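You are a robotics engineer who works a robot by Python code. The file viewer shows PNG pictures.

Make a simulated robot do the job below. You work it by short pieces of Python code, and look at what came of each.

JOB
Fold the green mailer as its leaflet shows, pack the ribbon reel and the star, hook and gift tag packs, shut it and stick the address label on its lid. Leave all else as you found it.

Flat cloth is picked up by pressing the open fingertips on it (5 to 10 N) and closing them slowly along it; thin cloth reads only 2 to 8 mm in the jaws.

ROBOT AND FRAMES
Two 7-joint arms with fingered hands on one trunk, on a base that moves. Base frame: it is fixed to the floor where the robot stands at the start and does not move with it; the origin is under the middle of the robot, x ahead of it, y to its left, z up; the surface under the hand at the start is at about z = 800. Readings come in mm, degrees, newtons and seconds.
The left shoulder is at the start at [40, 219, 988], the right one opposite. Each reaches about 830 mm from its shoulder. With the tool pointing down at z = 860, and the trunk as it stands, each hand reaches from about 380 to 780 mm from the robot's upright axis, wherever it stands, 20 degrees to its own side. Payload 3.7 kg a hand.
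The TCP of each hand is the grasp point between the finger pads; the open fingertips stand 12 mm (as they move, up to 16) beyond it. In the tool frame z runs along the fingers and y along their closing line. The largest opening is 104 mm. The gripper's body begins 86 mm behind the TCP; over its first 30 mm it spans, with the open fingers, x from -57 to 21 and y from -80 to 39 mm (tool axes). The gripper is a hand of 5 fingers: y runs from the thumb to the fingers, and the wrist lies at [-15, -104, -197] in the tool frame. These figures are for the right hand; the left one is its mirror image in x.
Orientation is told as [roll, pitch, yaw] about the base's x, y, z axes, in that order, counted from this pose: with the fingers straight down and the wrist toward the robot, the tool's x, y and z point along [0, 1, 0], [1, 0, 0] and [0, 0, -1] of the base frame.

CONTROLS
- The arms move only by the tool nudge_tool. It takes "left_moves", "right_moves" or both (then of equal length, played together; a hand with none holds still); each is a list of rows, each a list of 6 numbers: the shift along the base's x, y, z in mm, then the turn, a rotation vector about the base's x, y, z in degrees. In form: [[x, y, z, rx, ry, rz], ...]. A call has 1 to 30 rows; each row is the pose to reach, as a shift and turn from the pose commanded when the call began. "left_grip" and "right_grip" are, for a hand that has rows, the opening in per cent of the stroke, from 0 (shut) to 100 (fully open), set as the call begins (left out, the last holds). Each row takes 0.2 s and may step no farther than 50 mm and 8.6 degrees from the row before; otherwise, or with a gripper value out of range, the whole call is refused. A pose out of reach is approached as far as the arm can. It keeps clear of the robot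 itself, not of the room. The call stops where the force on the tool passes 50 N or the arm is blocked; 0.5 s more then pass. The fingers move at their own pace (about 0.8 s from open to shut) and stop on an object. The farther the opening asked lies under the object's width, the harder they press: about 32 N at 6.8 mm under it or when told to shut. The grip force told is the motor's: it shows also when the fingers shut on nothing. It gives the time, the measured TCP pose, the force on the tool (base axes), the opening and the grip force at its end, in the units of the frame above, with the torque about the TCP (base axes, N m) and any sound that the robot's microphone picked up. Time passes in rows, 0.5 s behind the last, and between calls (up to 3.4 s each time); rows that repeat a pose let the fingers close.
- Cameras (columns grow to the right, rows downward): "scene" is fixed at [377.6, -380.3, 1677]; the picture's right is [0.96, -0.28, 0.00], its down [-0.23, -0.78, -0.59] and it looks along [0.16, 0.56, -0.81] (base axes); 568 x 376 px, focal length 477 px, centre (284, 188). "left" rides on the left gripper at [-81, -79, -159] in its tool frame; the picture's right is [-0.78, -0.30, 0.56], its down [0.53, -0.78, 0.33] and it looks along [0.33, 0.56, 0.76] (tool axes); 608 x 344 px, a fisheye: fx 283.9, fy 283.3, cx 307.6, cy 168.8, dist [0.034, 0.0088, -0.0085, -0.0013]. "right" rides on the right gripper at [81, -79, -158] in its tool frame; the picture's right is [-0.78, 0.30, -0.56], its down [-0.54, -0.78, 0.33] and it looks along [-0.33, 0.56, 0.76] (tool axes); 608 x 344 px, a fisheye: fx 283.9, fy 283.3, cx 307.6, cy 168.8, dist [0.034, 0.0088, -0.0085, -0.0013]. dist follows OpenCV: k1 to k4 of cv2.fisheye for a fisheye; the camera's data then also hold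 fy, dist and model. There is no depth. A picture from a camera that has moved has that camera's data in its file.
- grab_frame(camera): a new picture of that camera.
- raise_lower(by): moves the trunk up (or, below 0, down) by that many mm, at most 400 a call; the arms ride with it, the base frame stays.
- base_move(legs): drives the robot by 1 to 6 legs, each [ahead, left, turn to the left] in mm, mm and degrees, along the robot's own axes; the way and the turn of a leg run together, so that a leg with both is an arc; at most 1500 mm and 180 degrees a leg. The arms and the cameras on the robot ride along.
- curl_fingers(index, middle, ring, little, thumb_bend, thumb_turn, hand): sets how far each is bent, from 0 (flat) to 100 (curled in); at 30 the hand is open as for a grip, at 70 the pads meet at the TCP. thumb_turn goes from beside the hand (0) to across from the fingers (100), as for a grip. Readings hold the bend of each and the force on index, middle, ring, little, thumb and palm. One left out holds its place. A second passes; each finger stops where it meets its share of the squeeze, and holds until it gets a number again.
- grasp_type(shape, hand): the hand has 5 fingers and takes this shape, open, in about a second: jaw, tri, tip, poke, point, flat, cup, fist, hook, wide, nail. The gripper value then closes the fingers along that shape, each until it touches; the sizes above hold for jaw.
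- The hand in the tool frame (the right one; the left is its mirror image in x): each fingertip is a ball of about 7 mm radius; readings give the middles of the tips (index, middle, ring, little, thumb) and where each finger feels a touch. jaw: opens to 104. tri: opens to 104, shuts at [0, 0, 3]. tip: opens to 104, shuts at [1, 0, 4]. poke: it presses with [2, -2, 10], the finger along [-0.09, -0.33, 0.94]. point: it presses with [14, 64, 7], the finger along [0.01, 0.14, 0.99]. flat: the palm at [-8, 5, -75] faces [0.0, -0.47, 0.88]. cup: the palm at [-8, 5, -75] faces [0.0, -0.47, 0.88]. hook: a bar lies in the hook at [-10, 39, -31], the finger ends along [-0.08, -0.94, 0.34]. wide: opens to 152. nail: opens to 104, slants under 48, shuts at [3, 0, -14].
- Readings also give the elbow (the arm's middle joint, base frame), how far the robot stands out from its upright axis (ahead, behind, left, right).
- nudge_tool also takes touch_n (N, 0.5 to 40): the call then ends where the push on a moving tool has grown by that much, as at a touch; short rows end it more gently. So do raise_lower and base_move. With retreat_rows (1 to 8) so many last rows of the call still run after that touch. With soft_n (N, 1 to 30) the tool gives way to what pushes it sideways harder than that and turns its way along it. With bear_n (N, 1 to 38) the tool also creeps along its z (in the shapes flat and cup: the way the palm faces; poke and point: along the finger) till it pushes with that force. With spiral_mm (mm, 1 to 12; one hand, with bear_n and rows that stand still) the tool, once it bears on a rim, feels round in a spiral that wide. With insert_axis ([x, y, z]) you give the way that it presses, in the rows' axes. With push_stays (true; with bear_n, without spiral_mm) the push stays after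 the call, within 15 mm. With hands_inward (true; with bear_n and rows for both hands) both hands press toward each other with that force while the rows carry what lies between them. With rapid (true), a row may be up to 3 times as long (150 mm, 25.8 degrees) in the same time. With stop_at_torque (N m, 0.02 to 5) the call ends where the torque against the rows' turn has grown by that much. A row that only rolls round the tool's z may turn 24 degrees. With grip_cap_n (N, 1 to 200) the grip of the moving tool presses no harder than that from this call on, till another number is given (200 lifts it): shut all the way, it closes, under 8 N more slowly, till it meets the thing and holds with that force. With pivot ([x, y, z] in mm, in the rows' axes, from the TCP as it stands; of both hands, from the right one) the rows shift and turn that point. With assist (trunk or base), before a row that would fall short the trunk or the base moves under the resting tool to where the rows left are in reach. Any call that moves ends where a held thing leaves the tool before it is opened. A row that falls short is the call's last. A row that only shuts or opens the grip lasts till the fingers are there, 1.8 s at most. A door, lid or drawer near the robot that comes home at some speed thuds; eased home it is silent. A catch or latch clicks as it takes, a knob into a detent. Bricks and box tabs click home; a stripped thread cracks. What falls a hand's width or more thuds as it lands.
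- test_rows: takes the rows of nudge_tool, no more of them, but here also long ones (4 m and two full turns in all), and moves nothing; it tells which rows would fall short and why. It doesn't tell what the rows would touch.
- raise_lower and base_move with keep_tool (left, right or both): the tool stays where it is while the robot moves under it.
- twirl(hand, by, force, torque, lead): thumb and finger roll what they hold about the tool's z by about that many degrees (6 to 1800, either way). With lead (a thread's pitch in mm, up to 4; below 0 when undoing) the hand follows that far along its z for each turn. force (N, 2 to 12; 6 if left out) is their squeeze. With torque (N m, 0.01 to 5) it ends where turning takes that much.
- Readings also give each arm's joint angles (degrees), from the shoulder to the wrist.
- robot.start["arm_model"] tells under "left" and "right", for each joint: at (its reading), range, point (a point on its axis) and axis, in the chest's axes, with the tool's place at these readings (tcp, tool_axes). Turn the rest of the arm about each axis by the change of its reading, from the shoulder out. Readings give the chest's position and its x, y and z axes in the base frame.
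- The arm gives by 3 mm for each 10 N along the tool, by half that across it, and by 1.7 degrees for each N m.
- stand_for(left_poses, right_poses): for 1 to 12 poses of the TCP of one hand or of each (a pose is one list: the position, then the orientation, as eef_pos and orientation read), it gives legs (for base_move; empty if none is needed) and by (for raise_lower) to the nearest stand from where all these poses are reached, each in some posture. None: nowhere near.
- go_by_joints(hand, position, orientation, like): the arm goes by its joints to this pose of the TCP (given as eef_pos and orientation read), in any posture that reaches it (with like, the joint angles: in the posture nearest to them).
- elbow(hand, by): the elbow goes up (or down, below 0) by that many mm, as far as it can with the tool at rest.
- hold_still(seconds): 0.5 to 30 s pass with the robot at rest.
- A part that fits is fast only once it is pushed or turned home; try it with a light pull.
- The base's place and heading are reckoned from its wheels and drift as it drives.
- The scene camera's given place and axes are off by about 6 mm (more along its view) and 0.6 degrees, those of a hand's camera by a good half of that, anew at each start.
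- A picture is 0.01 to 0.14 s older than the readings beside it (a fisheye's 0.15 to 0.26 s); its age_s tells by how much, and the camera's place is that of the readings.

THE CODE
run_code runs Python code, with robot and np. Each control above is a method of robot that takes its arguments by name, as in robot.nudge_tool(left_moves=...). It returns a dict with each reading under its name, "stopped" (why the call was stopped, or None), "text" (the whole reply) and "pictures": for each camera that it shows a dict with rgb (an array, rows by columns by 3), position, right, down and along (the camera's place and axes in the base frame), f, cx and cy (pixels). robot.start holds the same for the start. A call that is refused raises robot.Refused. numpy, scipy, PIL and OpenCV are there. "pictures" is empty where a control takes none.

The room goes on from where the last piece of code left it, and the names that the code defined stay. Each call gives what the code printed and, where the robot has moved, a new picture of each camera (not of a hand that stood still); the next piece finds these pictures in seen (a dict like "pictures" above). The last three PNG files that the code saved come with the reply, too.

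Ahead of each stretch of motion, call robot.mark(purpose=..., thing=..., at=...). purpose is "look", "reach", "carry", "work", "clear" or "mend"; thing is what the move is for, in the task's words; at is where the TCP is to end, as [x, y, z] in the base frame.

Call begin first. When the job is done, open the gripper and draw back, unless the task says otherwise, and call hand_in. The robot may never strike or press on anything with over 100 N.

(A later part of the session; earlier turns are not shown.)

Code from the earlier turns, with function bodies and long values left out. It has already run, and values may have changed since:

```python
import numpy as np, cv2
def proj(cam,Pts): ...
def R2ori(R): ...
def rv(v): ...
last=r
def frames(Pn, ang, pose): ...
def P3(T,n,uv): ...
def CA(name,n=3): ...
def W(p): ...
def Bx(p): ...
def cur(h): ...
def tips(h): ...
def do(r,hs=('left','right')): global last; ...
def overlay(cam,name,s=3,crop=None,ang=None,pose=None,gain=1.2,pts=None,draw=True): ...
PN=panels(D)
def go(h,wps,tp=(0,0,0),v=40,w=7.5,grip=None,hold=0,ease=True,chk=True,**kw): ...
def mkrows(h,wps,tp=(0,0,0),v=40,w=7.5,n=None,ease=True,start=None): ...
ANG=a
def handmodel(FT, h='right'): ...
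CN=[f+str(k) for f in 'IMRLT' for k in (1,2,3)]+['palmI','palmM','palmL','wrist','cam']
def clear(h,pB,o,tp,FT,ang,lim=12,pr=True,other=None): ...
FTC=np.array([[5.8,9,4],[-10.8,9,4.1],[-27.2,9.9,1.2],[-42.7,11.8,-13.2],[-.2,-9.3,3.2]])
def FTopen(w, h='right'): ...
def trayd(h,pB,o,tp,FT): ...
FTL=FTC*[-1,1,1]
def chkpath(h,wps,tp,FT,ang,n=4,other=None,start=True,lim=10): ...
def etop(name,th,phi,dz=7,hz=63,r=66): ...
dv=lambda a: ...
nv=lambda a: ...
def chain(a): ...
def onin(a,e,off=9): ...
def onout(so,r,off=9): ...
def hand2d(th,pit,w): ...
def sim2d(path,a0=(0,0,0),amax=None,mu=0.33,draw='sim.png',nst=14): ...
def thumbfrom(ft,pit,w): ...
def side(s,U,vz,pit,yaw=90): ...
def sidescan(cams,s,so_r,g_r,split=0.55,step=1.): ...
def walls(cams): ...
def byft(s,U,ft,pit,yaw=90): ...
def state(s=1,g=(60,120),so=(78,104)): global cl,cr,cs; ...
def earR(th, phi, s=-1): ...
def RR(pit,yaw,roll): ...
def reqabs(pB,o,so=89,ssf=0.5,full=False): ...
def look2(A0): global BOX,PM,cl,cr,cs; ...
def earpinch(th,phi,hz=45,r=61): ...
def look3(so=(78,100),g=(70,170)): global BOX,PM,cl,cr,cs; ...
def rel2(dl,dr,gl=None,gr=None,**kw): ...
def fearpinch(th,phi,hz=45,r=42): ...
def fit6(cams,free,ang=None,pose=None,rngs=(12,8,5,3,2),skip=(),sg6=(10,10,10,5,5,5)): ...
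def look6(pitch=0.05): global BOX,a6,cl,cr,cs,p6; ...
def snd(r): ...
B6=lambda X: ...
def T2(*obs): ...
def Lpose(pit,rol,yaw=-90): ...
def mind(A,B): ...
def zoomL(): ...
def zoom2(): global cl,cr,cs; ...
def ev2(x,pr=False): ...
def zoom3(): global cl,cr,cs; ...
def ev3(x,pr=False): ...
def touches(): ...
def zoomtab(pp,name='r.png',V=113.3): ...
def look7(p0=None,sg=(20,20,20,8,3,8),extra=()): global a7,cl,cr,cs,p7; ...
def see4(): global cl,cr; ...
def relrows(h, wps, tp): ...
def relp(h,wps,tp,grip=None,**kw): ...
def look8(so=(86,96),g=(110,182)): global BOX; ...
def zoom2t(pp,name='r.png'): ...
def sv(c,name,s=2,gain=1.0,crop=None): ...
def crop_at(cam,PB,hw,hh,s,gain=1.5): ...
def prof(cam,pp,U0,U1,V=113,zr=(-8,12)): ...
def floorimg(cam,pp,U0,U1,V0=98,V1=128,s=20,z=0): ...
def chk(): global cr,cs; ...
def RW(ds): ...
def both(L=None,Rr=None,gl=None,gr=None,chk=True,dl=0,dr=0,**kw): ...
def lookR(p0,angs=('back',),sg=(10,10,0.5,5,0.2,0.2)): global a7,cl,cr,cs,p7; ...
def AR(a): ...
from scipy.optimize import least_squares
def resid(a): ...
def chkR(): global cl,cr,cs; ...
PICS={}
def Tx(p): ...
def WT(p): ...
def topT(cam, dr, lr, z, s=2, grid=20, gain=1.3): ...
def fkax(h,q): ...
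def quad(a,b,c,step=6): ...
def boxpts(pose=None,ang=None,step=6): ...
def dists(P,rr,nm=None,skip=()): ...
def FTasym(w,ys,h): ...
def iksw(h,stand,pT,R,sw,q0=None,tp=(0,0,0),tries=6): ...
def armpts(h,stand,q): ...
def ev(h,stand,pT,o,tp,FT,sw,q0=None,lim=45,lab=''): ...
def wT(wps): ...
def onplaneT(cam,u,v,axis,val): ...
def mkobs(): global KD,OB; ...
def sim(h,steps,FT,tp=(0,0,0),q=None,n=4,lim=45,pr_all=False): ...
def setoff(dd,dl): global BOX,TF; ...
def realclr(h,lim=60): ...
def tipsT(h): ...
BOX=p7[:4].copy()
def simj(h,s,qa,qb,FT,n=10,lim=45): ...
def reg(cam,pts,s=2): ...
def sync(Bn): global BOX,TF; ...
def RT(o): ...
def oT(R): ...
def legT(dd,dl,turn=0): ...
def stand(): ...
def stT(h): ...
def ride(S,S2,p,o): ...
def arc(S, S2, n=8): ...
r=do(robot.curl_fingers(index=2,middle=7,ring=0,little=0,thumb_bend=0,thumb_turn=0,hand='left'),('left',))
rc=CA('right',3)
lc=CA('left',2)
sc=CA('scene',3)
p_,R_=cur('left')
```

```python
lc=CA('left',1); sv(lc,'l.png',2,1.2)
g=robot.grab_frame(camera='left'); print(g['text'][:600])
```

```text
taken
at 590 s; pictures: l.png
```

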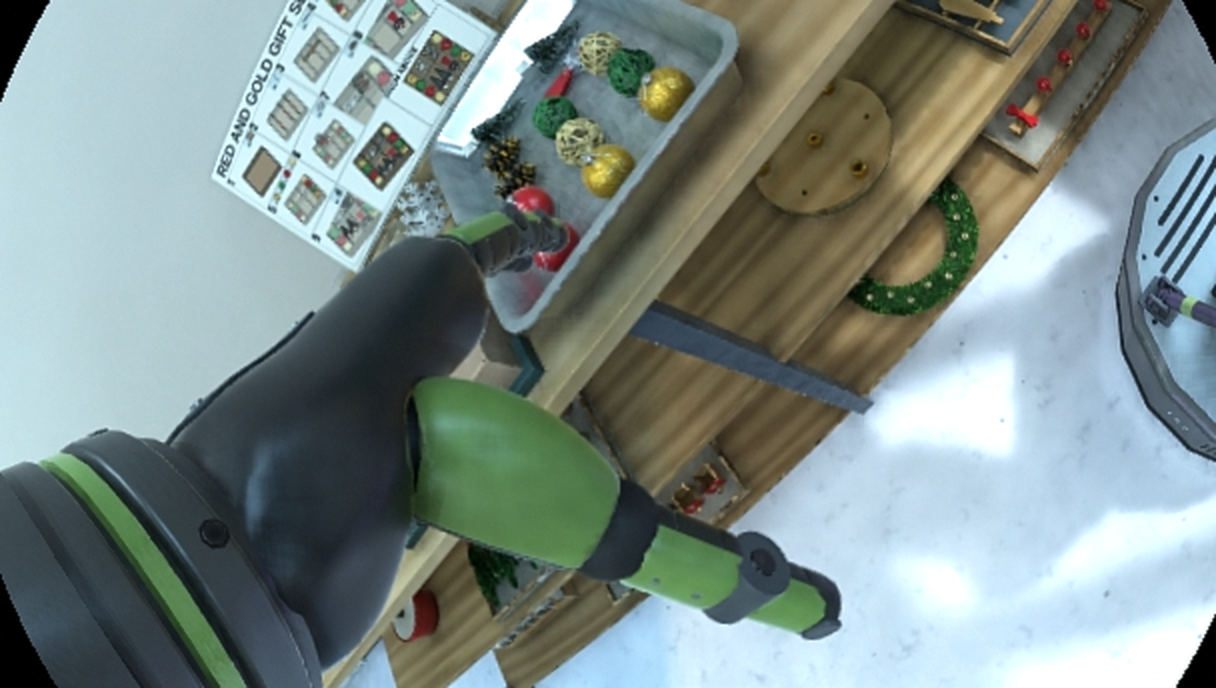

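```python
GAM=np.radians(50)
def clapR(h,phi,th,gam=None):
    g=GAM if gam is None else np.radians(gam); sg=1 if h=='right' else -1; ph=np.radians(phi); t=np.radians(th)
    F=np.array([np.cos(t)*np.cos(ph),sg*np.cos(t)*np.sin(ph),-np.sin(t)]); N=np.array([-np.sin(ph),sg*np.cos(ph),0])
    y=np.cos(g)*F-np.sin(g)*N; z=np.sin(g)*F+np.cos(g)*N
    return np.c_[np.cross(y,z),y,z],F,N
def lidpt(s,t,a,hU,v=0):
    a=np.radians(a); return np.array([hU-s*np.sin(a)-t*np.cos(a),v,75.5+s*np.cos(a)-t*np.sin(a)])
def wingpose(h,w,a,phi,th,hU=84.4,se=107,out=0,dU=0):
    # returns centre of the middle fingertip (B) and R (B); panel inner face is the model plane, card 3 thick behind it
    sg=1 if h=='right' else -1; R,F,N=clapR(h,phi,th); wr=np.radians(w)
    if w<=90-phi:
        E=lidpt(se,67.8*np.sin(wr)-1.5*np.cos(wr),a,hU,-sg*(109.8+67.8*np.cos(wr)+1.5*np.sin(wr))); p=E-7.5*N+22*F
    else:
        tt=67.8-22*np.cos(np.radians(25)); s=se-22*np.sin(np.radians(25))
        p=lidpt(s,tt*np.sin(wr)-8.7*np.cos(wr),a,hU,-sg*(109.8+tt*np.cos(wr)+8.7*np.sin(wr)))
    return p+[dU,-sg*out,0],R
FTf={'left':np.array([[-12,95,-20],[11,96,-11],[32.8,98,-24],[54,80,-42],[-45,10,-50.]])}; FTf['right']=FTf['left']*[-1,1,1]
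seq=[(0,-5,12,25,35,-45),(0,-5,12,25,6,3),(30,-5,14,25,0,0),(60,-5,15,25,0,0),(75,-3,15,25,0,0),(100,0,35,25,0,0),(100,25,37,23,0,0),(100,52,38,20,0,0)]
S=stand(); print(S)
def B2T(p,R): return Tx(W(p)),oT(rv([0,0,BOX[3]])@R)
qq={}
for h in ('right','left'):
    tp=FTf[h][1]; p_,R_=cur(h); st=[(S,Tx(p_+R_@tp),oT(R_))]
    for w,a,phi,th,out,dU in seq:
        p,R=wingpose(h,w,a,phi,th,out=out,dU=dU); st.append((S,*B2T(p,R)))
        c=clear(h,p,R,tp,FTf[h],{'lid':a+5 if a<10 else a+2,'back':85 if a<10 else 88,'wL':w,'wR':w},lim=15,pr=False); print(h,w,a,p.round(),R2ori(R).round(),c)
    qq[h]=sim(h,st,FTf[h],tp=tp,lim=20)
```

```text
(-387.5, -119.0, 0.5, 400.2)
right 0 -5 [  71. -216.  173.] [ 70.  16. -41.] {}
right 0 -5 [ 119. -187.  173.] [ 70.  16. -41.] {'wR': (5, 'M2', 'out', [262, -190])}
right 30 -5 [  82. -172.  176.] [ 70.  16. -39.] {'wR': (-2, 'M2', 'out', [262, -184])}
right 60 -5 [  57. -147.  178.] [ 70.  16. -38.] {'wR': (-3, 'M2', 'out', [262, -181])}
right 75 -3 [  46. -131.  176.] [ 70.  16. -38.] {'wR': (-3, 'M2', 'out', [262, -180])}
right 100 0 [  36. -110.  173.] [ 70.  16. -18.] {'wR': (-1, 'M3', 'out', [251, -158])}
right 100 25 [  -1. -110.  143.] [ 72.  15. -15.] {'wR': (-2, 'M3', 'out', [250, -155])}
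right 100 52 [ -23. -110.   97.] [ 74.  13. -14.] {'efR': (2, 'R3', 'out', [-156, -169]), 'wR': (-2, 'I3', 'out', [260, -135]), 'soR': (-2, 'R3', 'out', [-29, -201]), 'ssR': (0, 'R3', 'out', [-29, -191]), 'siR': (8, 'R3', 'in', [-29, -203])}
[ 193 -223  176] [ 70  16 -35] q [ 40  39 -56 124   8 -63 144] e0 D324 elb [-172 -523  210] {}
[ 238 -189  176] [ 70  16 -35] q [ 45  30 -58 112   9 -61 142] e0 D373 elb [-139 -483  208] {}
[ 200 -178  179] [ 70  16 -33] q [ 43  32 -59 120   7 -65 143] e0 D340 elb [-149 -489  202] {'boxH': (-5, 'M3')}
[ 172 -156  181] [ 70  16 -32] q [ 41  29 -60 124   4 -70 143] e0 D322 elb [-150 -477  193] {'boxH': (3, 'I3')}
[ 159 -141  179] [ 70  16 -32] q [ 41  27 -62 125   1 -72 144] e0 D319 elb [-149 -463  186] {}
[ 147 -121  176] [ 70  16 -12] q [ 45  40 -64 125  22 -48 132] e0 D317 elb [-159 -528  228] {}
[ 110 -125  146] [ 72  15 -10] q [ 36  44 -64 129  13 -42 133] e0 D300 elb [-196 -544  210] {}
[  89 -127  100] [74 13 -8] q [ 24  44 -63 125   0 -32 135] e0 D316 elb [-241 -547  185] {'boxH': (0, 'R3')}
left 0 -5 [ 71. 216. 173.] [-70.  16.  41.] {}
left 0 -5 [119. 187. 173.] [-70.  16.  41.] {'wL': (5, 'M2', 'out', [262, 190])}
left 30 -5 [ 82. 172. 176.] [-70.  16.  39.] {'wL': (-2, 'M2', 'out', [262, 184])}
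left 60 -5 [ 57. 147. 178.] [-70.  16.  38.] {'wL': (-3, 'M2', 'out', [262, 181])}
left 75 -3 [ 46. 131. 176.] [-70.  16.  38.] {'wL': (-3, 'M2', 'out', [262, 180])}
left 100 0 [ 36. 110. 173.] [-70.  16.  18.] {'wL': (-1, 'M3', 'out', [251, 158])}
left 100 25 [ -1. 110. 143.] [-72.  15.  15.] {'wL': (-2, 'M3', 'out', [250, 155])}
left 100 52 [-23. 110.  97.] [-74.  13.  14.] {'efL': (2, 'R3', 'out', [-156, 169]), 'wL': (-2, 'I3', 'out', [260, 135]), 'soL': (-2, 'R3', 'out', [-29, 201]), 'ssL': (0, 'R3', 'out', [-29, 191]), 'siL': (8, 'R3', 'in', [-29, 203])}
[150 207 176] [-70  16  47] q [ 114   74 -147  130  164   42   22] e7 D297 elb [-257  401  427] {}
[200 183 176] [-70  16  47] q [ 113   60 -147  121  164   43   33] e10 D336 elb [-191  368  453] {}
[165 164 179] [-70  16  45] q [ 113   63 -147  129  164   47   29] e9 D300 elb [-207  379  447] {'boxH': (-5, 'I3')}
[142 137 181] [-70  16  44] q [ 112   61 -147  134  164   53   28] e9 D275 elb [-197  373  447] {}
[133 120 179] [-70  16  44] q [ 111   57 -147  136  164   58   30] e9 D265 elb [-179  362  450] {}
[125  98 176] [-70  16  24] q [ 116   73 -147  132  161   24   16] e5 D283 elb [-253  400  432] {}
[ 88  94 146] [-72  15  21] q [ 103   78 -143  134  142   26   23] e0 D274 elb [-276  408  403] {}
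[ 67  92 100] [-74  13  20] q [  87   75 -141  129  116   35   40] e0 D298 elb [-260  403  381] {'boxH': (0, 'R3')}
at 590 s; pictures: none, as the robot has not moved
```

```python
h='left'; tp=FTf[h][1]
p,R=wingpose(h,0,-5,12,25,se=112,out=55,dU=-90); pT,o=B2T(p+[0,0,15],R); print(pT,o)
qL=None
for sw in (-110,-95,-80):
    q=ev(h,S,pT,o,tp,FTf[h],sw,q0=[40,55,-56,130,8,-50,140],lim=60,lab=str(sw))
qL=ev(h,S,pT,o,tp,FTf[h],-100,q0=[40,55,-56,130,8,-50,140],lim=60)
simj(h,S,np.array(last['left_joint angles']),qL,np.array(last['left_fingertips']),n=8,lim=60)
st=[(S,pT,o)]
seq=[(0,-5,12,25,35,-45),(0,-5,12,25,6,3),(30,-5,14,25,0,0),(60,-5,15,25,0,0),(75,-3,15,25,0,0),(97,0,35,25,0,0),(97,25,37,25,0,0),(97,49,38,25,0,0)]
for w,a,phi,th,out,dU in seq: st.append((S,*B2T(*wingpose(h,w,a,phi,th,se=112,out=out,dU=dU))))
q=sim(h,st,FTf[h],tp=tp,lim=20,q=qL)
```

```text
[103.2 222.3 195.6] [-70.3  15.8  46.5]
-110 q [-20  62   9 139  26 -46 132] e 0 D 254 dsw -0 elb [-385  379  255] {} {}
-95 q [-25  75   8 139  16 -41 151] e 0 D 254 dsw -0 elb [-370  406  321] {} {}
-80 q [-37  85  15 139   6 -39 169] e 0 D 254 dsw -3 elb [-351  416  374] {} {}
 q [-23  70   8 139  20 -42 144] e 0 D 254 dsw 0 elb [-376  399  298] {} {}
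0.0 [-220  420  193] [ 10   0 -12] elb [-559  305  525] {} {}
0.1 [-175  388  188] [  6   7 -13] elb [-505  340  540] {} {}
0.2 [-132  345  174] [  3  10 -11] elb [-450  369  536] {} {}
0.4 [-94 292 156] [-2 11 -8] elb [-401  391  515] {} {}
0.5 [-59 233 144] [-9  8 -2] elb [-364  407  480] {} {}
0.6 [-27 176 143] [-20   5   6] elb [-341  415  436] {} {}
0.8 [  3 134 160] [-35   4  18] elb [-335  416  387] {} {}
0.9 [ 31 122 190] [-52   8  32] elb [-347  411  339] {} {}
1.0 [ 51 147 228] [-70  16  47] elb [-376  399  298] {} {}
[150 207 181] [-70  16  47] q [  2  62 -13 131  21 -47 137] e0 D292 elb [-329  378  251] {}
[201 183 181] [-70  16  47] q [ 17  52 -23 122  22 -52 130] e0 D330 elb [-276  347  217] {}
[166 164 184] [-70  16  45] q [ 12  55 -21 130  20 -53 133] e0 D295 elb [-297  355  221] {'boxH': (-4, 'M3')}
[143 137 186] [-70  16  44] q [ 10  53 -22 135  16 -57 134] e0 D269 elb [-299  347  210] {}
[133 120 184] [-70  16  44] q [ 11  50 -24 138  13 -61 135] e0 D259 elb [-296  336  197] {}
[125 101 181] [-70  16  24] q [  9  71 -26 133  37 -30 123] e0 D282 elb [-319  396  294] {}
[ 86  97 151] [-70  16  22] q [ -9  73 -18 136  26 -23 128] e0 D268 elb [-350  401  302] {}
[ 64  94 109] [-70  16  21] q [-19  69 -16 133  19 -18 126] e0 D279 elb [-374  393  282] {}
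at 590 s; pictures: none, as the robot has not moved
```

```python
robot.mark(purpose='reach',thing='lid wings',at=W([10,-150,215]).round().tolist())
pR,RR_=wingpose('right',0,-5,12,25,se=112,out=35,dU=-45)
r=go('right',[(pR,R2ori(RR_))],tp=FTf['right'][1],v=42,grip_cap_n=200); realclr('right',40)
r=do(robot.curl_fingers(index=2,middle=7,ring=0,little=0,thumb_bend=0,thumb_turn=0,hand='right'),('right',))
print(last['right_fingertips'],last['right_bend'],last['left_bend'])
robot.mark(purpose='reach',thing='lid wings',at=W([10,150,215]).round().tolist())
Rw=RT(o); pw=WT(pT)-Rw@tp
r=do(robot.go_by_joints(hand='left',position=pw.round(1).tolist(),orientation=R2ori(Rw).round(2).tolist(),like=qL.round(1).tolist()),('left',)); snd(r)
pL,RL_=wingpose('left',0,-5,12,25,se=112,out=35,dU=-45)
r=go('left',[(pL,R2ori(RL_))],tp=FTf['left'][1],v=25,grip_cap_n=200); realclr('left',40)
print(last['right_fingertips'],last['right_bend']); print(last['left_fingertips'],last['left_bend'])
```

```text
t 593.3 stopped: None | chest z 1199.9 base [-28.9, 145.8, 25.1]
  right tcpB [   9.8 -146.7  209.1] oB [ 70.2  15.7 -40.7] FB [0.3 0.1 0.5] w 63.4 ff [0.0, 0.1, 0.1, 0.0, 0.1, 0.0] q [ 42  40 -58 125   9 -64 145] elb [-314. -484.  214.]
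  >> right joints allow a turn about the tool's z of [90.0, -70.0]
arm {} hand {}
t 594.6 stopped: None | chest z 1199.8 base [-28.9, 145.8, 25.1]
  right tcpB [   9.8 -146.5  208.9] oB [ 70.2  15.6 -40.7] FB [ 0.6 -0.4 -0.4] w 158.7 ff [0.1, 0.1, 0.0, 0.1, 0.1, 0.0] q [ 42  40 -58 125   9 -64 145] elb [-316. -484.  214.]
  >> left_mean force [0.21, -0.05, -0.02]
  >> right_mean force [0.14, 0.13, 0.04]
[[11.3, 90.8, -17.8], [-9.8, 90.7, -7.1], [-32.0, 91.1, -18.4], [-52.1, 72.4, -32.0], [53.9, -77.4, -19.5]] [5.0, 12.0, 7.0, 7.0, 1.0, 63.0] [2.0, 7.0, 0.0, 4.0, 0.0, 5.0]
t 599.7 stopped: None | chest z 1197.5 base [-28.9, 145.8, 25.1]
  left tcpB [-31.8 166.2 224.3] oB [-70.1  15.8  40.5] FB [ 0.7 -0.  -0.3] w 168.1 ff [0.0, 0.0, 0.0, 0.0, 0.0, 0.1] q [-24  68  11 139  23 -43 140] elb [-438.  453.  283.]
SOUND: [] []
t 600.9 stopped: None | chest z 1197.2 base [-28.9, 145.9, 25.1]
  left tcpB [ 12.3 145.8 209.7] oB [-70.6  15.9  40.8] FB [ 0.2 -0.8 -0.1] w 168.1 ff [0.0, 0.0, 0.1, 0.0, 0.0, 0.0] q [  0  63 -12 132  21 -46 138] elb [-393.  433.  250.]
  >> left joints allow a turn about the tool's z of [360.0, -90.0]
arm {} hand {'box': (37, 'M3')}
[[10.7, 93.8, -22.5], [-10.3, 96.7, -10.7], [-33.6, 98.0, -23.4], [-52.9, 76.4, -37.1], [107.8, -44.0, -87.7]] [2.0, 7.0, 0.0, 0.0, 6.0, 0.0]
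[[-11.0, 93.9, -21.9], [11.5, 96.4, -10.9], [31.5, 98.0, -23.4], [53.9, 78.2, -37.2], [-107.0, -46.2, -88.8]] [2.0, 7.0, 0.0, 0.0, 0.0, 1.0]
at 601 s; pictures: scene, right, left
```

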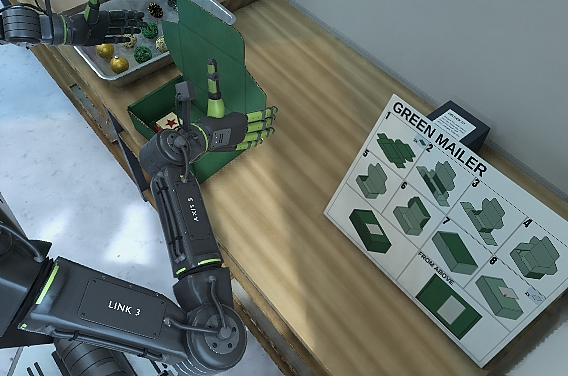

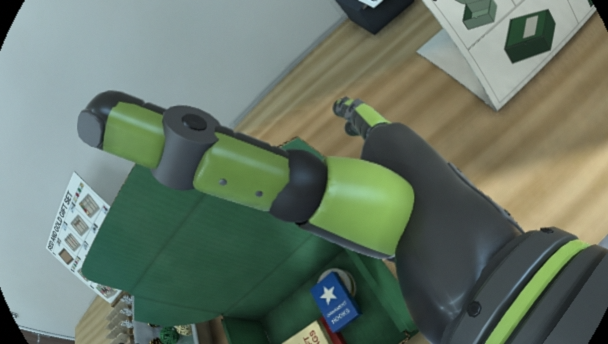

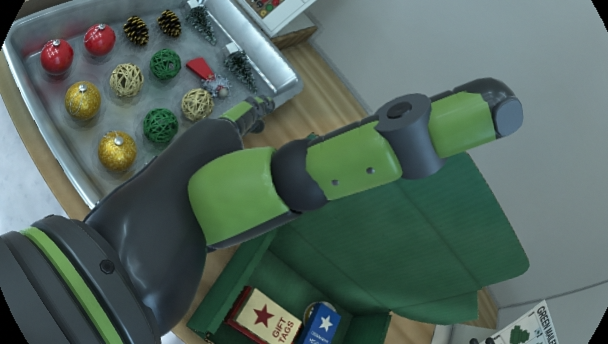

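```python
FTf={h:np.array(last[h+'_fingertips']) for h in ('left','right')}
rc=CA('right',3); lc=CA('left',3); PICS['r10']=rc; PICS['l10']=lc
overlay(rc,'a.png',s=3,crop=(60,80,440,344)); overlay(lc,'b.png',s=3,crop=(170,80,550,344))
print(tips('left').round(1),tips('right').round(1))
```

```text
[[ 73.2 220.8 200.9]
 [ 71.8 215.8 176.3]
 [ 57.8 228.1 161.8]
 [ 26.6 228.1 151.3]
 [-25.8 176.6 347.8]] [[  73.8 -221.7  201. ]
 [  73.6 -216.4  177.3]
 [  58.  -229.2  160.1]
 [  26.7 -228.   153. ]
 [ -21.7 -176.4  347.6]]
at 601 s; pictures: a.png, b.png
```

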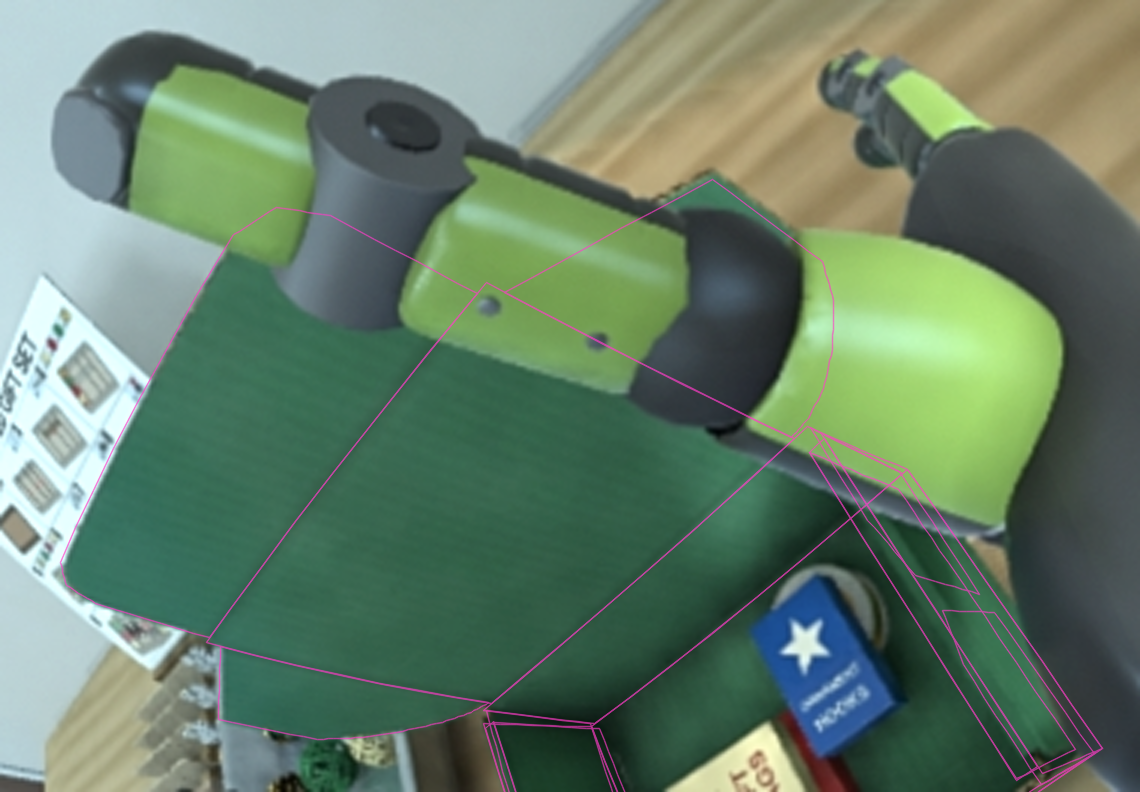

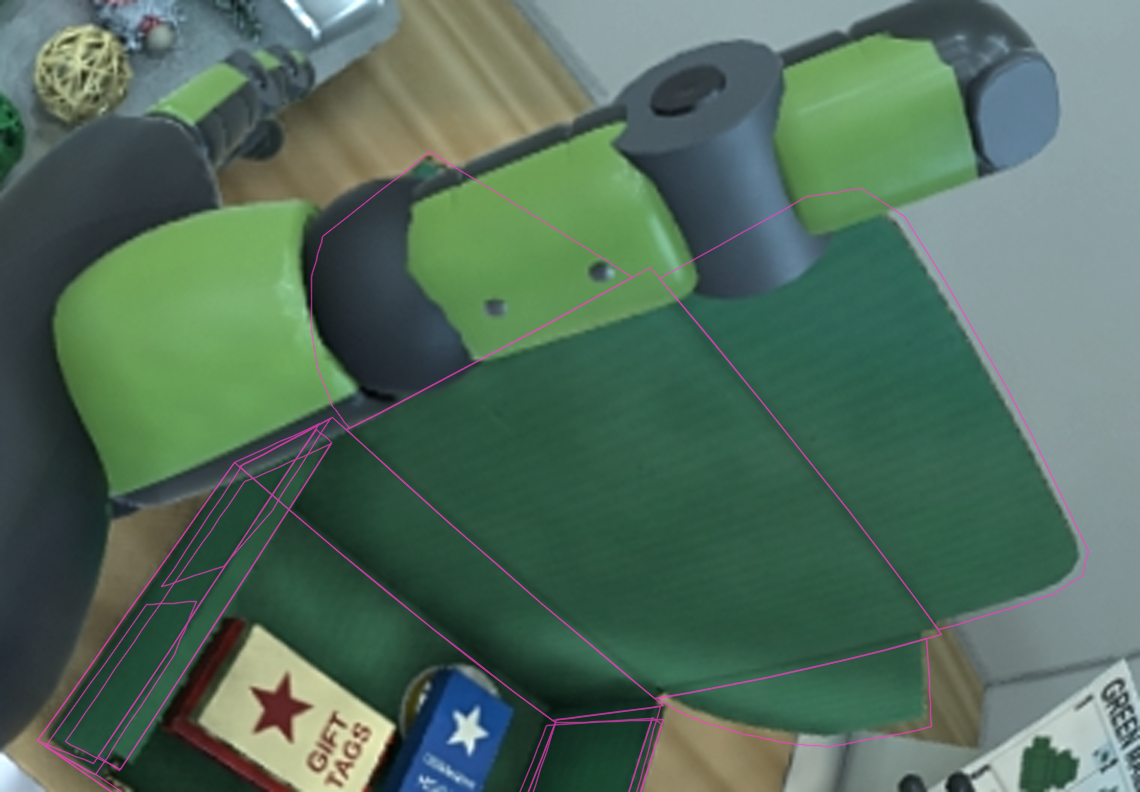

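```python
for cams in ([rc],[lc],[rc,lc,PICS['r9'],PICS['r8']]):
    a,p=fit6(cams,['back','lid','wL','wR','front'],rngs=(5,3,2),sg6=(10,10,0.3,5,0.1,0.1),skip=('efL','efR','ebL','ebR'))
    T=frames(PN,a,p); print('dpose',Bx(p[:3]).round(1),round(p[3]-BOX[3],2),'edges',Bx(P3(T,'wL',[[266.8,177.6]]))[0].round(1),Bx(P3(T,'wR',[[266.8,-177.6]]))[0].round(1))
```

```text
n [58] med 0.14 [374.4 445.1 802.2  31.5   0.    0.1] {'back': 85.7, 'lid': -0.6, 'wL': -1.0, 'wR': 5.8, 'front': 88.0}
dpose [ 3.5 -2.5 -0.8] 1.19 edges [ 94.2 176.7 187.7] [  93.6 -178.2  187.9]
n [50] med 0.13 [369.3 445.1 802.9  31.5   0.    0. ] {'back': 82.0, 'lid': 4.2, 'wL': -0.1, 'wR': 5.0, 'front': 88.0}
dpose [-0.9  0.1 -0.1] 1.22 edges [ 91.3 179.6 188.1] [  92.9 -175.4  188.3]
n [55, 53, 56, 38] med 0.34 [374.1 448.3 799.   31.2  -2.2   0.8] {'back': 84.1, 'lid': -0.8, 'wL': -0.7, 'wR': 7.3, 'front': 86.9}
dpose [ 4.9  0.4 -4. ] 0.97 edges [ 94.3 176.9 190. ] [  90.9 -177.9  185.7]
at 601 s; pictures: none, as the robot has not moved
```

```python
Bn=BOX.copy(); Bn[:3]=W([2,-1,0]); Bn[3]+=1.2; BOX=Bn; ANG.update(back=85,lid=0,wL=0,wR=5.5,front=86); mkobs()
def clap(seq,v=9,n=None,**kw):
    rows={}
    for h in ('left','right'):
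        wps=[]
        for s in seq:
            w,a,phi,th=s[:4]; out=s[4] if len(s)>4 else 0; dU=s[5] if len(s)>5 else 0; hU=s[6] if len(s)>6 else 84.4
            p,R=wingpose(h,w,a,phi,th,hU=hU,se=112,out=out,dU=dU); wps.append((p,R2ori(R)))
        rows[h]=mkrows(h,wps,FTf[h][1],v,5,n=n)
    n=max(len(x) for x in rows.values())
    if len(rows['left'])!=len(rows['right']): return clap(seq,v,n,**kw)
    return both(rows['left'],rows['right'],**kw)
r=clap([(0,-5,12,25,16,-4),(0,-5,12,25,7,1)],v=14)
robot.mark(purpose='work',thing='lid wings',at=W([0,-60,215]).round().tolist())
r=clap([(8,-7,12,25,1),(18,-8,13,25,1),(30,-7,14,25,1),(45,-5,15,25,1)],v=6); touches(); snd(r)
rc=CA('right',2); lc=CA('left',2); sc=CA('scene',2)
ANG.update(wL=45,wR=45); overlay(rc,'a.png',s=3,crop=(60,40,440,344)); overlay(lc,'b.png',s=3,crop=(170,40,550,344)); sv(sc,'s.png',5,1.2,crop=(100,0,300,200))
```

```text
t 602.8 stopped: None | chest z 1197.3 base [-28.9, 145.8, 25.1]
  left tcpB [ 56.3 118.6 211.9] oB [-70.1  15.6  40.8] FB [ 0.3 -0.7 -0.7] w 168.1 ff [0.1, 0.1, 0.0, 0.0, 0.0, 0.0] q [ 17  53 -23 125  20 -54 132] elb [-331.  407.  215.]
  right tcpB [  55.9 -116.6  211.3] oB [ 70.6  15.7 -40.6] FB [ 1.4  0.2 -0.3] w 166.1 ff [0.0, 0.0, 0.1, 0.0, 0.1, 0.0] q [ 46  31 -58 113  11 -60 142] elb [-293. -441.  210.]
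  >> left joints allow a turn about the tool's z of [360.0, -100.0]
  >> right joints allow a turn about the tool's z of [100.0, -70.0]
t 605.5 stopped: None | chest z 1197.7 base [-28.9, 145.8, 25.1]
  left tcpB [  5.9  94.1 214.9] oB [-70.5  15.6  38.3] FB [-0.4  0.6 -0.8] w 168.1 ff [0.0, 0.6, 0.1, 0.0, 0.0, 0.0] q [ 10  55 -22 135  16 -57 136] elb [-351.  417.  215.]
  right tcpB [  3.7 -95.5 214.5] oB [ 70.2  15.7 -38.5] FB [ 1.2 -0.9  1.6] w 166.2 ff [0.0, 1.1, 0.1, 0.0, 0.1, 0.1] q [ 44  33 -61 123   8 -66 144] elb [-304. -448.  205.]
  >> left_touch [None, [11.6, 85.0, -18.3], None, None, None]
  >> right_touch [None, [-12.9, 83.8, -25.4], None, None, None]
  >> left joints allow a turn about the tool's z of [360.0, -90.0]
  >> right joints allow a turn about the tool's z of [90.0, -70.0]
left touch [None, [56.0, 160.6, 187.4], None, None, None]
right touch [None, [48.6, -167.2, 188.4], None, None, None]
SOUND: [] []
at 606 s; pictures: scene, right, left, a.png, b.png, s.png
```

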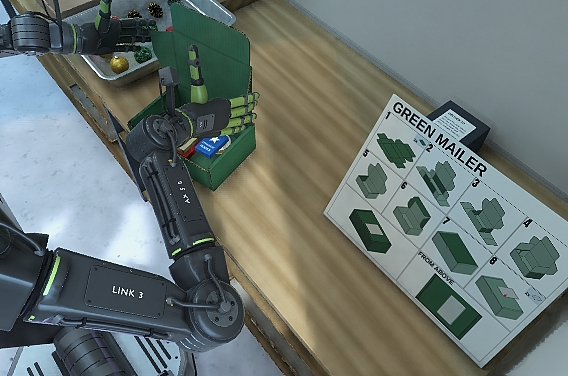

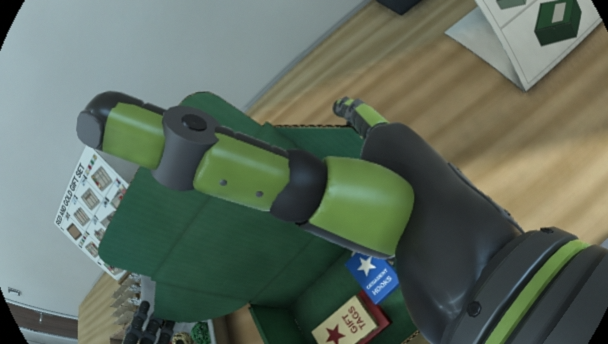

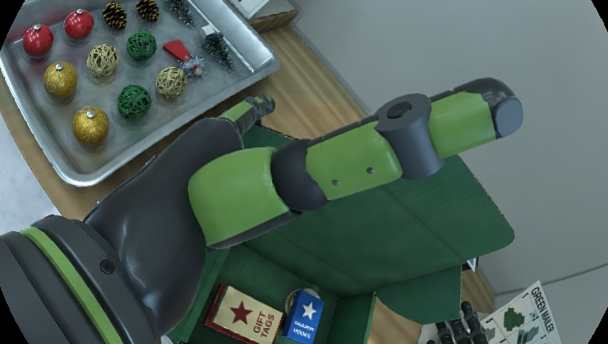

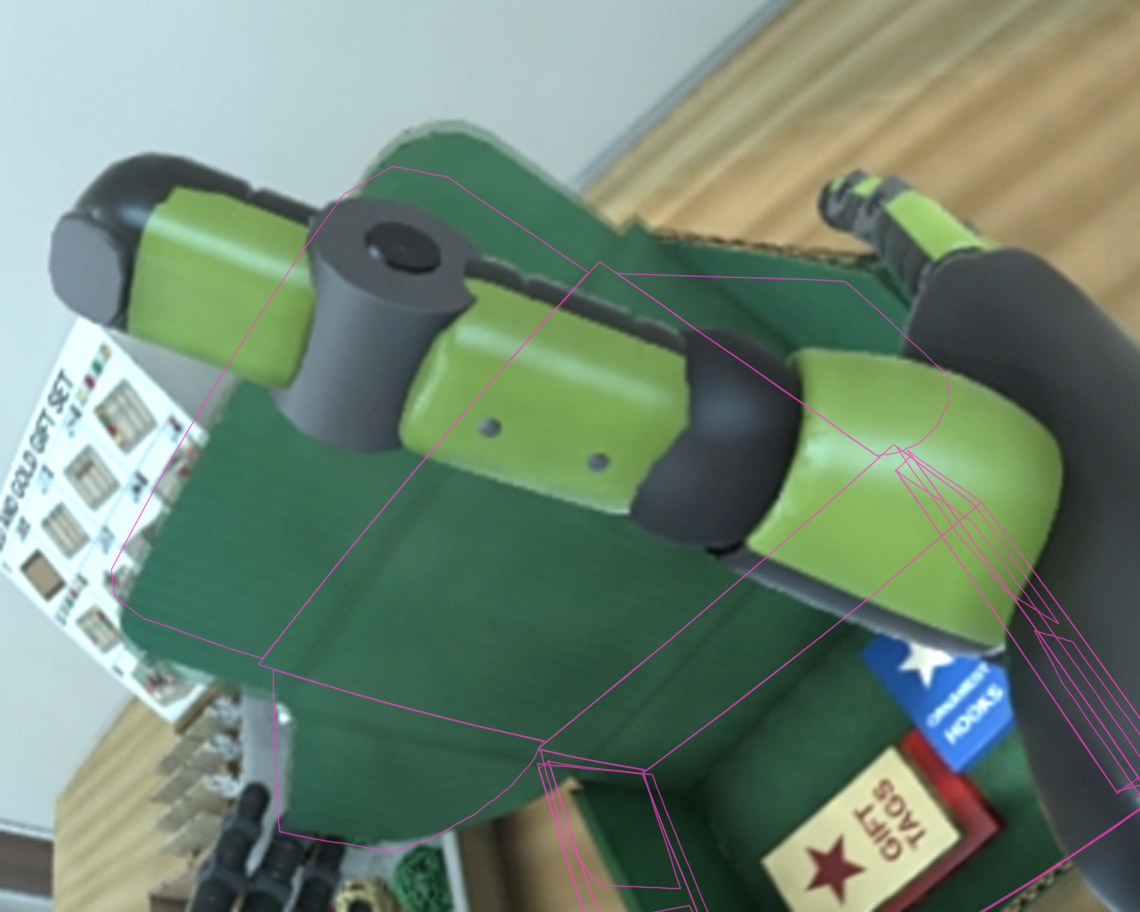

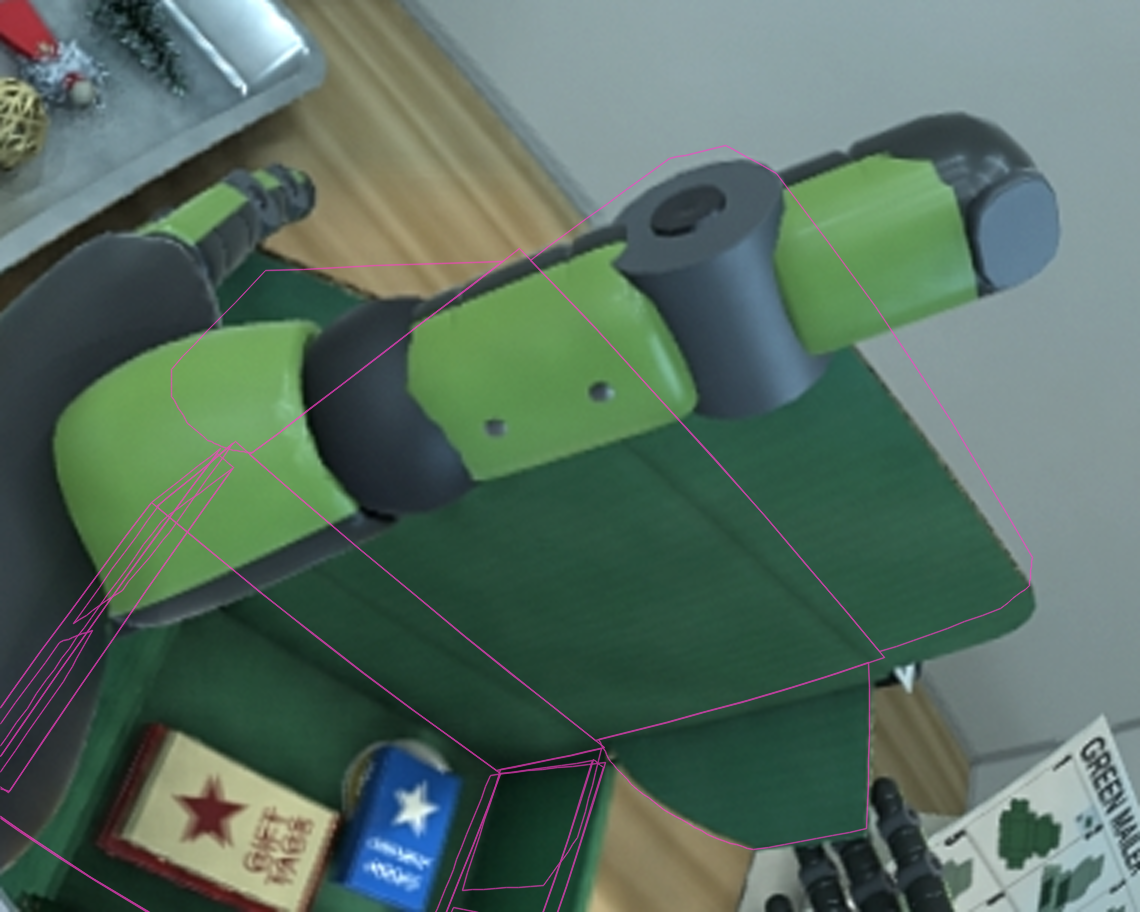

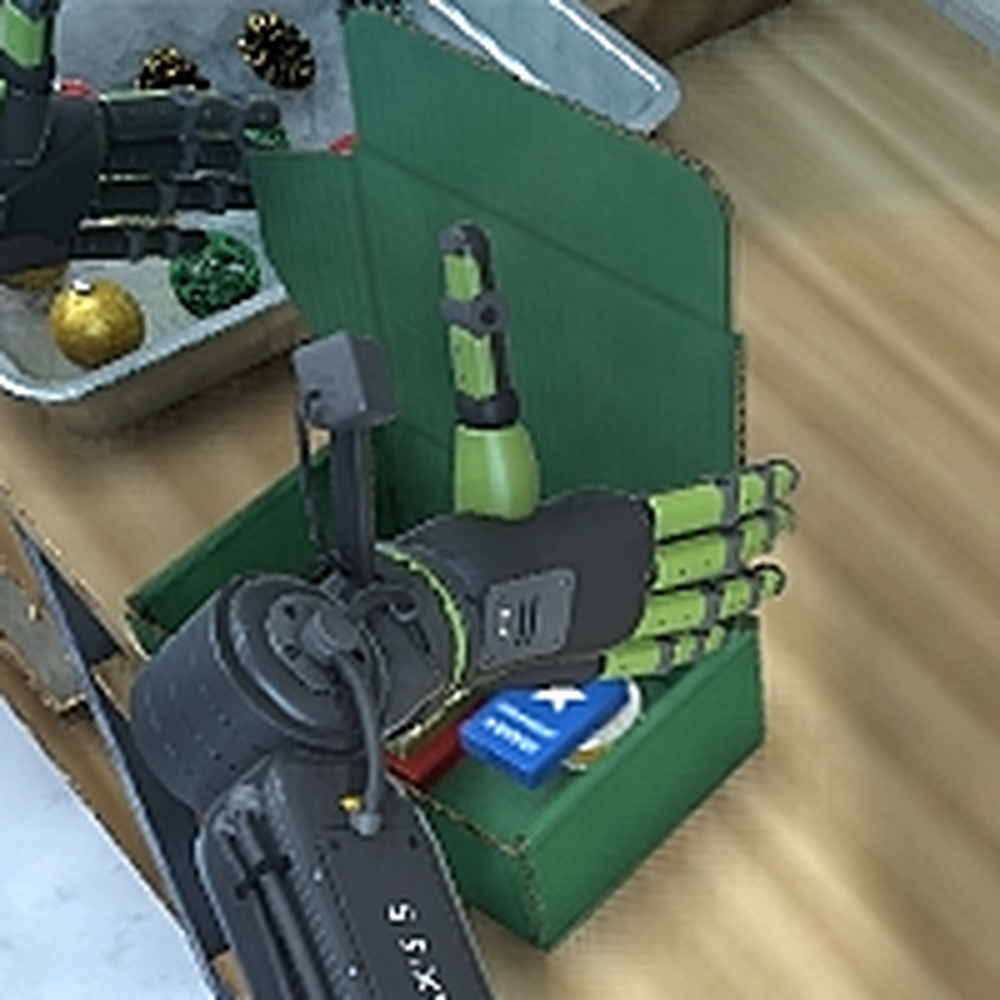

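```python
def fitall(cams,ang0,pose0,free=('back','lid','wL','wR'),rngs=(14,10,6,4,3,2),sg6=(15,15,0.5,10,1,1)):
    a,p=fit6(cams,list(free),ang=ang0,pose=pose0,rngs=rngs,sg6=sg6,skip=('efL','efR','ebL','ebR'))
    print('dpose',Bx(p[:3]).round(1),round(p[3]-BOX[3],2),'tilt',p[4:].round(1)); return a,p
p0_=np.r_[W([-5,-18,0]),BOX[3]+8,0,0]
a,p=fitall([rc,lc],{**ANG,'wL':20,'wR':60,'lid':0},p0_)
overlay(rc,'a.png',s=3,crop=(60,40,440,344),ang=a,pose=p); overlay(lc,'b.png',s=3,crop=(170,40,550,344),ang=a,pose=p)
```

```text
n [27, 28] med 0.22 [379.  420.3 803.   39.4   1.5   0.9] {'back': 87.3, 'lid': 1.7, 'wL': 20.0, 'wR': 60.0}
dpose [ -7.6 -25.1  -0. ] 7.94 tilt [1.5 0.9]
at 606 s; pictures: a.png, b.png
```

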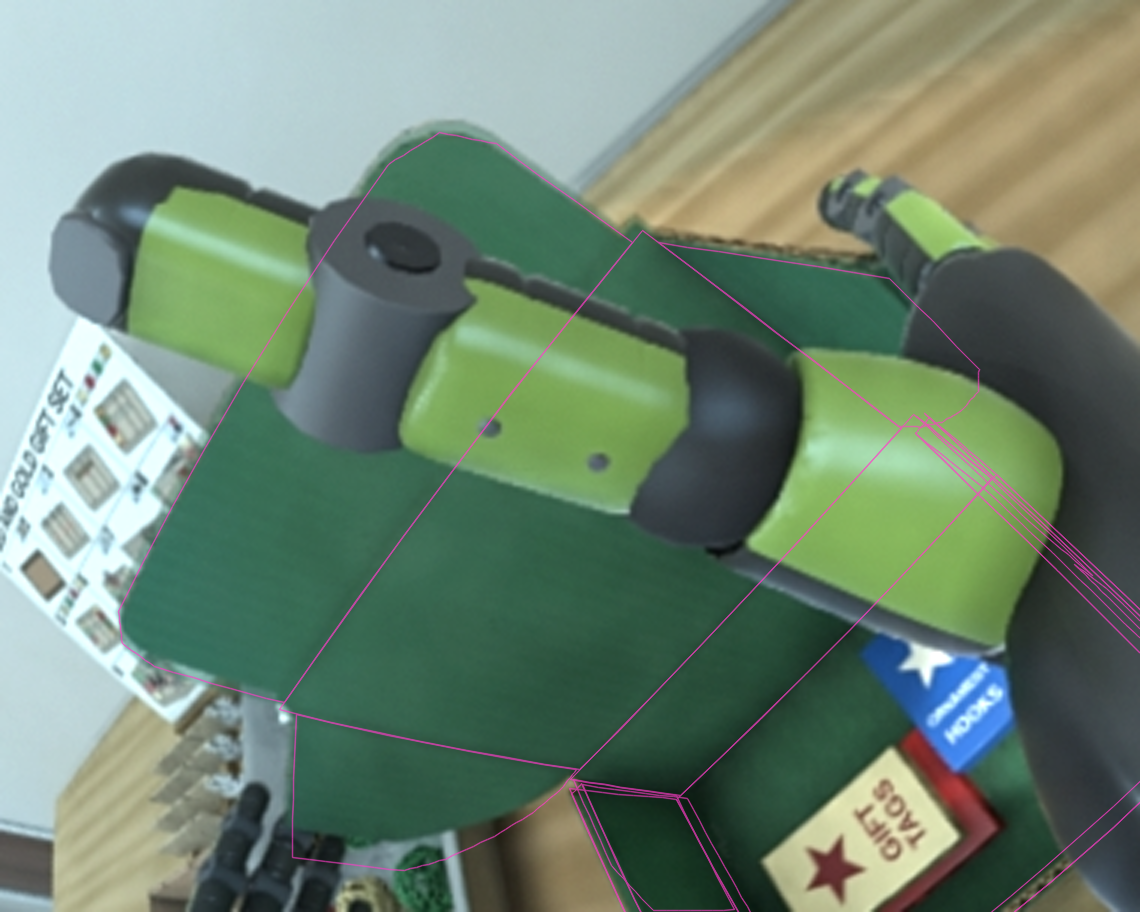

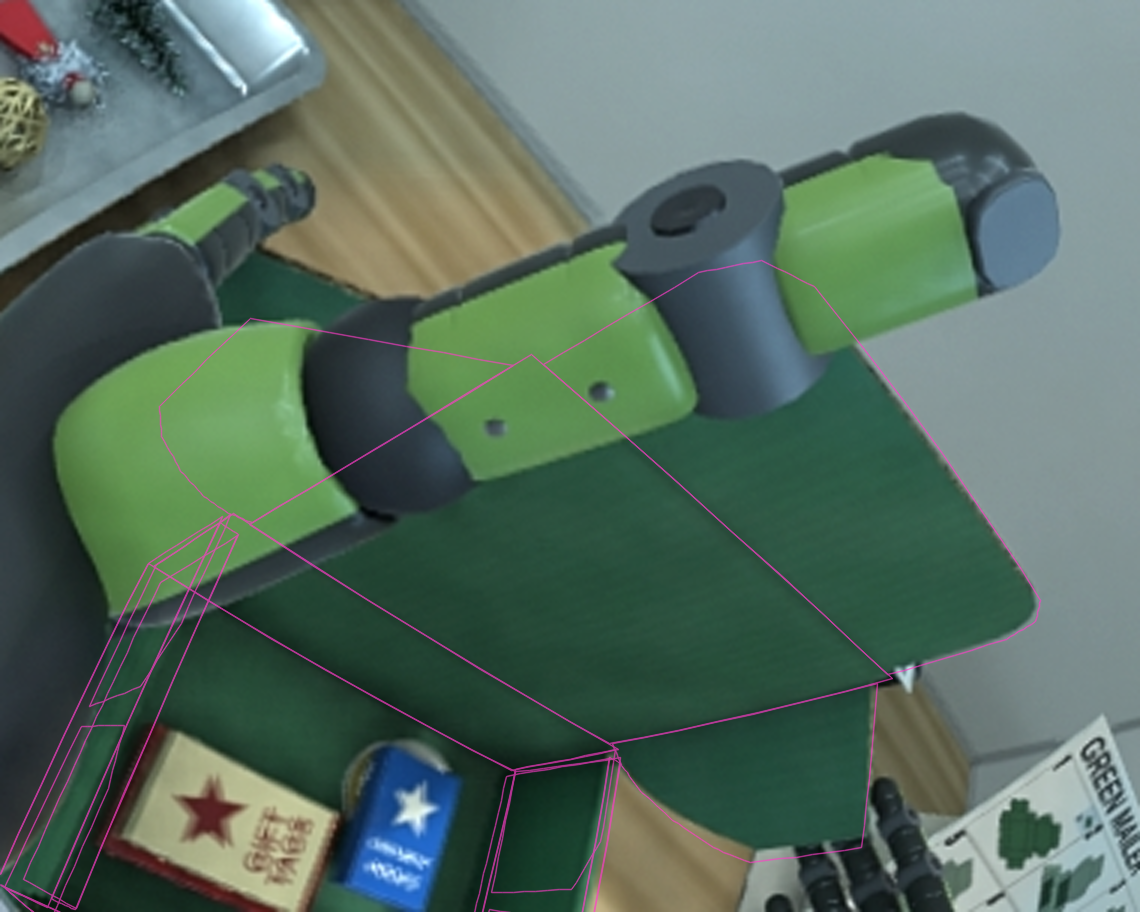

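```python
def fitp(obs,ang0,pose0,free,sg6=(20,20,0.5,10,1,1),sga=30):
    z0=np.r_[pose0,[ang0.get(k,0) for k in free]]; sg=np.r_[sg6,[sga if k not in('back','front') else 3 for k in free]]
    def un(z):
        a=dict(ang0); a.update(zip(free,z[6:])); return a,z[:6]
    def res(z):
        a,p=un(z); T=frames(PN,a,p); return np.concatenate([(z-z0)/sg]+[(proj(c,P3(T,n,[uv]))[0]-np.array(px))/1.2 for c,n,uv,px in obs])
    s=least_squares(res,z0,loss='soft_l1'); a,p=un(s.x)
    print('dpose',Bx(p[:3]).round(1),round(p[3]-BOX[3],2),'tilt',p[4:].round(1),{k:round(float(a[k]),1) for k in free},'res',(s.fun[len(z0):]*1.2).round(1)); return a,p
def px(x,y,s=3,o=(0,0)): return (o[0]+(x+.5)/s-.5,o[1]+(y+.5)/s-.5)
oR=(60,40); oL=(170,40)
obs=[(rc,'lid',(306.8,-109.8),px(636,216,3,oR)),(rc,'wR',(276.8,-177.6),px(895,264,3,oR)),(rc,'wL',(276.8,177.6),px(286,824,3,oR)),(rc,'back',(154.8,117.7),px(570,778,3,oR)),(rc,'lid',(306.8,109.8),px(272,698,3,oR)),
 (lc,'wL',(276.8,177.6),px(237,248,3,oL)),(lc,'wR',(276.8,-177.6),px(867,828,3,oL)),(lc,'wR',(221.8,-177.6),px(752,850,3,oL)),(lc,'back',(154.8,-117.7),px(614,750,3,oL)),(lc,'lid',(306.8,-109.8),px(882,678,3,oL)),(lc,'tuck',(372,-99.2),px(1035,607,3,oL)),(rc,'tuck',(372,99.2),px(122,635,3,oR)),(rc,'tuck',(372,-99.2),px(425,122,3,oR))]
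a,p=fitp(obs,{**ANG,'wL':10,'wR':58},p,['back','lid','wL','wR'])
overlay(rc,'a.png',s=3,crop=(60,40,440,344),ang=a,pose=p); overlay(lc,'b.png',s=3,crop=(170,40,550,344),ang=a,pose=p)
T=frames(PN,a,p)
for n,sg in (('wL',1),('wR',-1)): print(n,Bx(P3(T,n,[[266.8,sg*177.6],[266.8,sg*109.8]])).round(1))
```

```text
dpose [-10.1 -22.6  -0. ] 7.34 tilt [1.5 0.8] {'back': 85.1, 'lid': 2.6, 'wL': 6.7, 'wR': 55.2} res [-0.8  5.5 -4.6 -0.8 -1.7 -0.6 -1.  -0.1  1.5  1.4  7.9  2.  -0.5  3.   1.   1.6  0.5 -0.7  2.4 -2.7 -1.2  0.3  0.1 -0.4  2.3  4.3]
wL [[ 52.8 161.4 189.2]
 [ 69.3  95.7 187.7]]
wR [[  47.1 -167.6  187.8]
 [  97.3 -122.1  184.6]]
at 606 s; pictures: a.png, b.png
```

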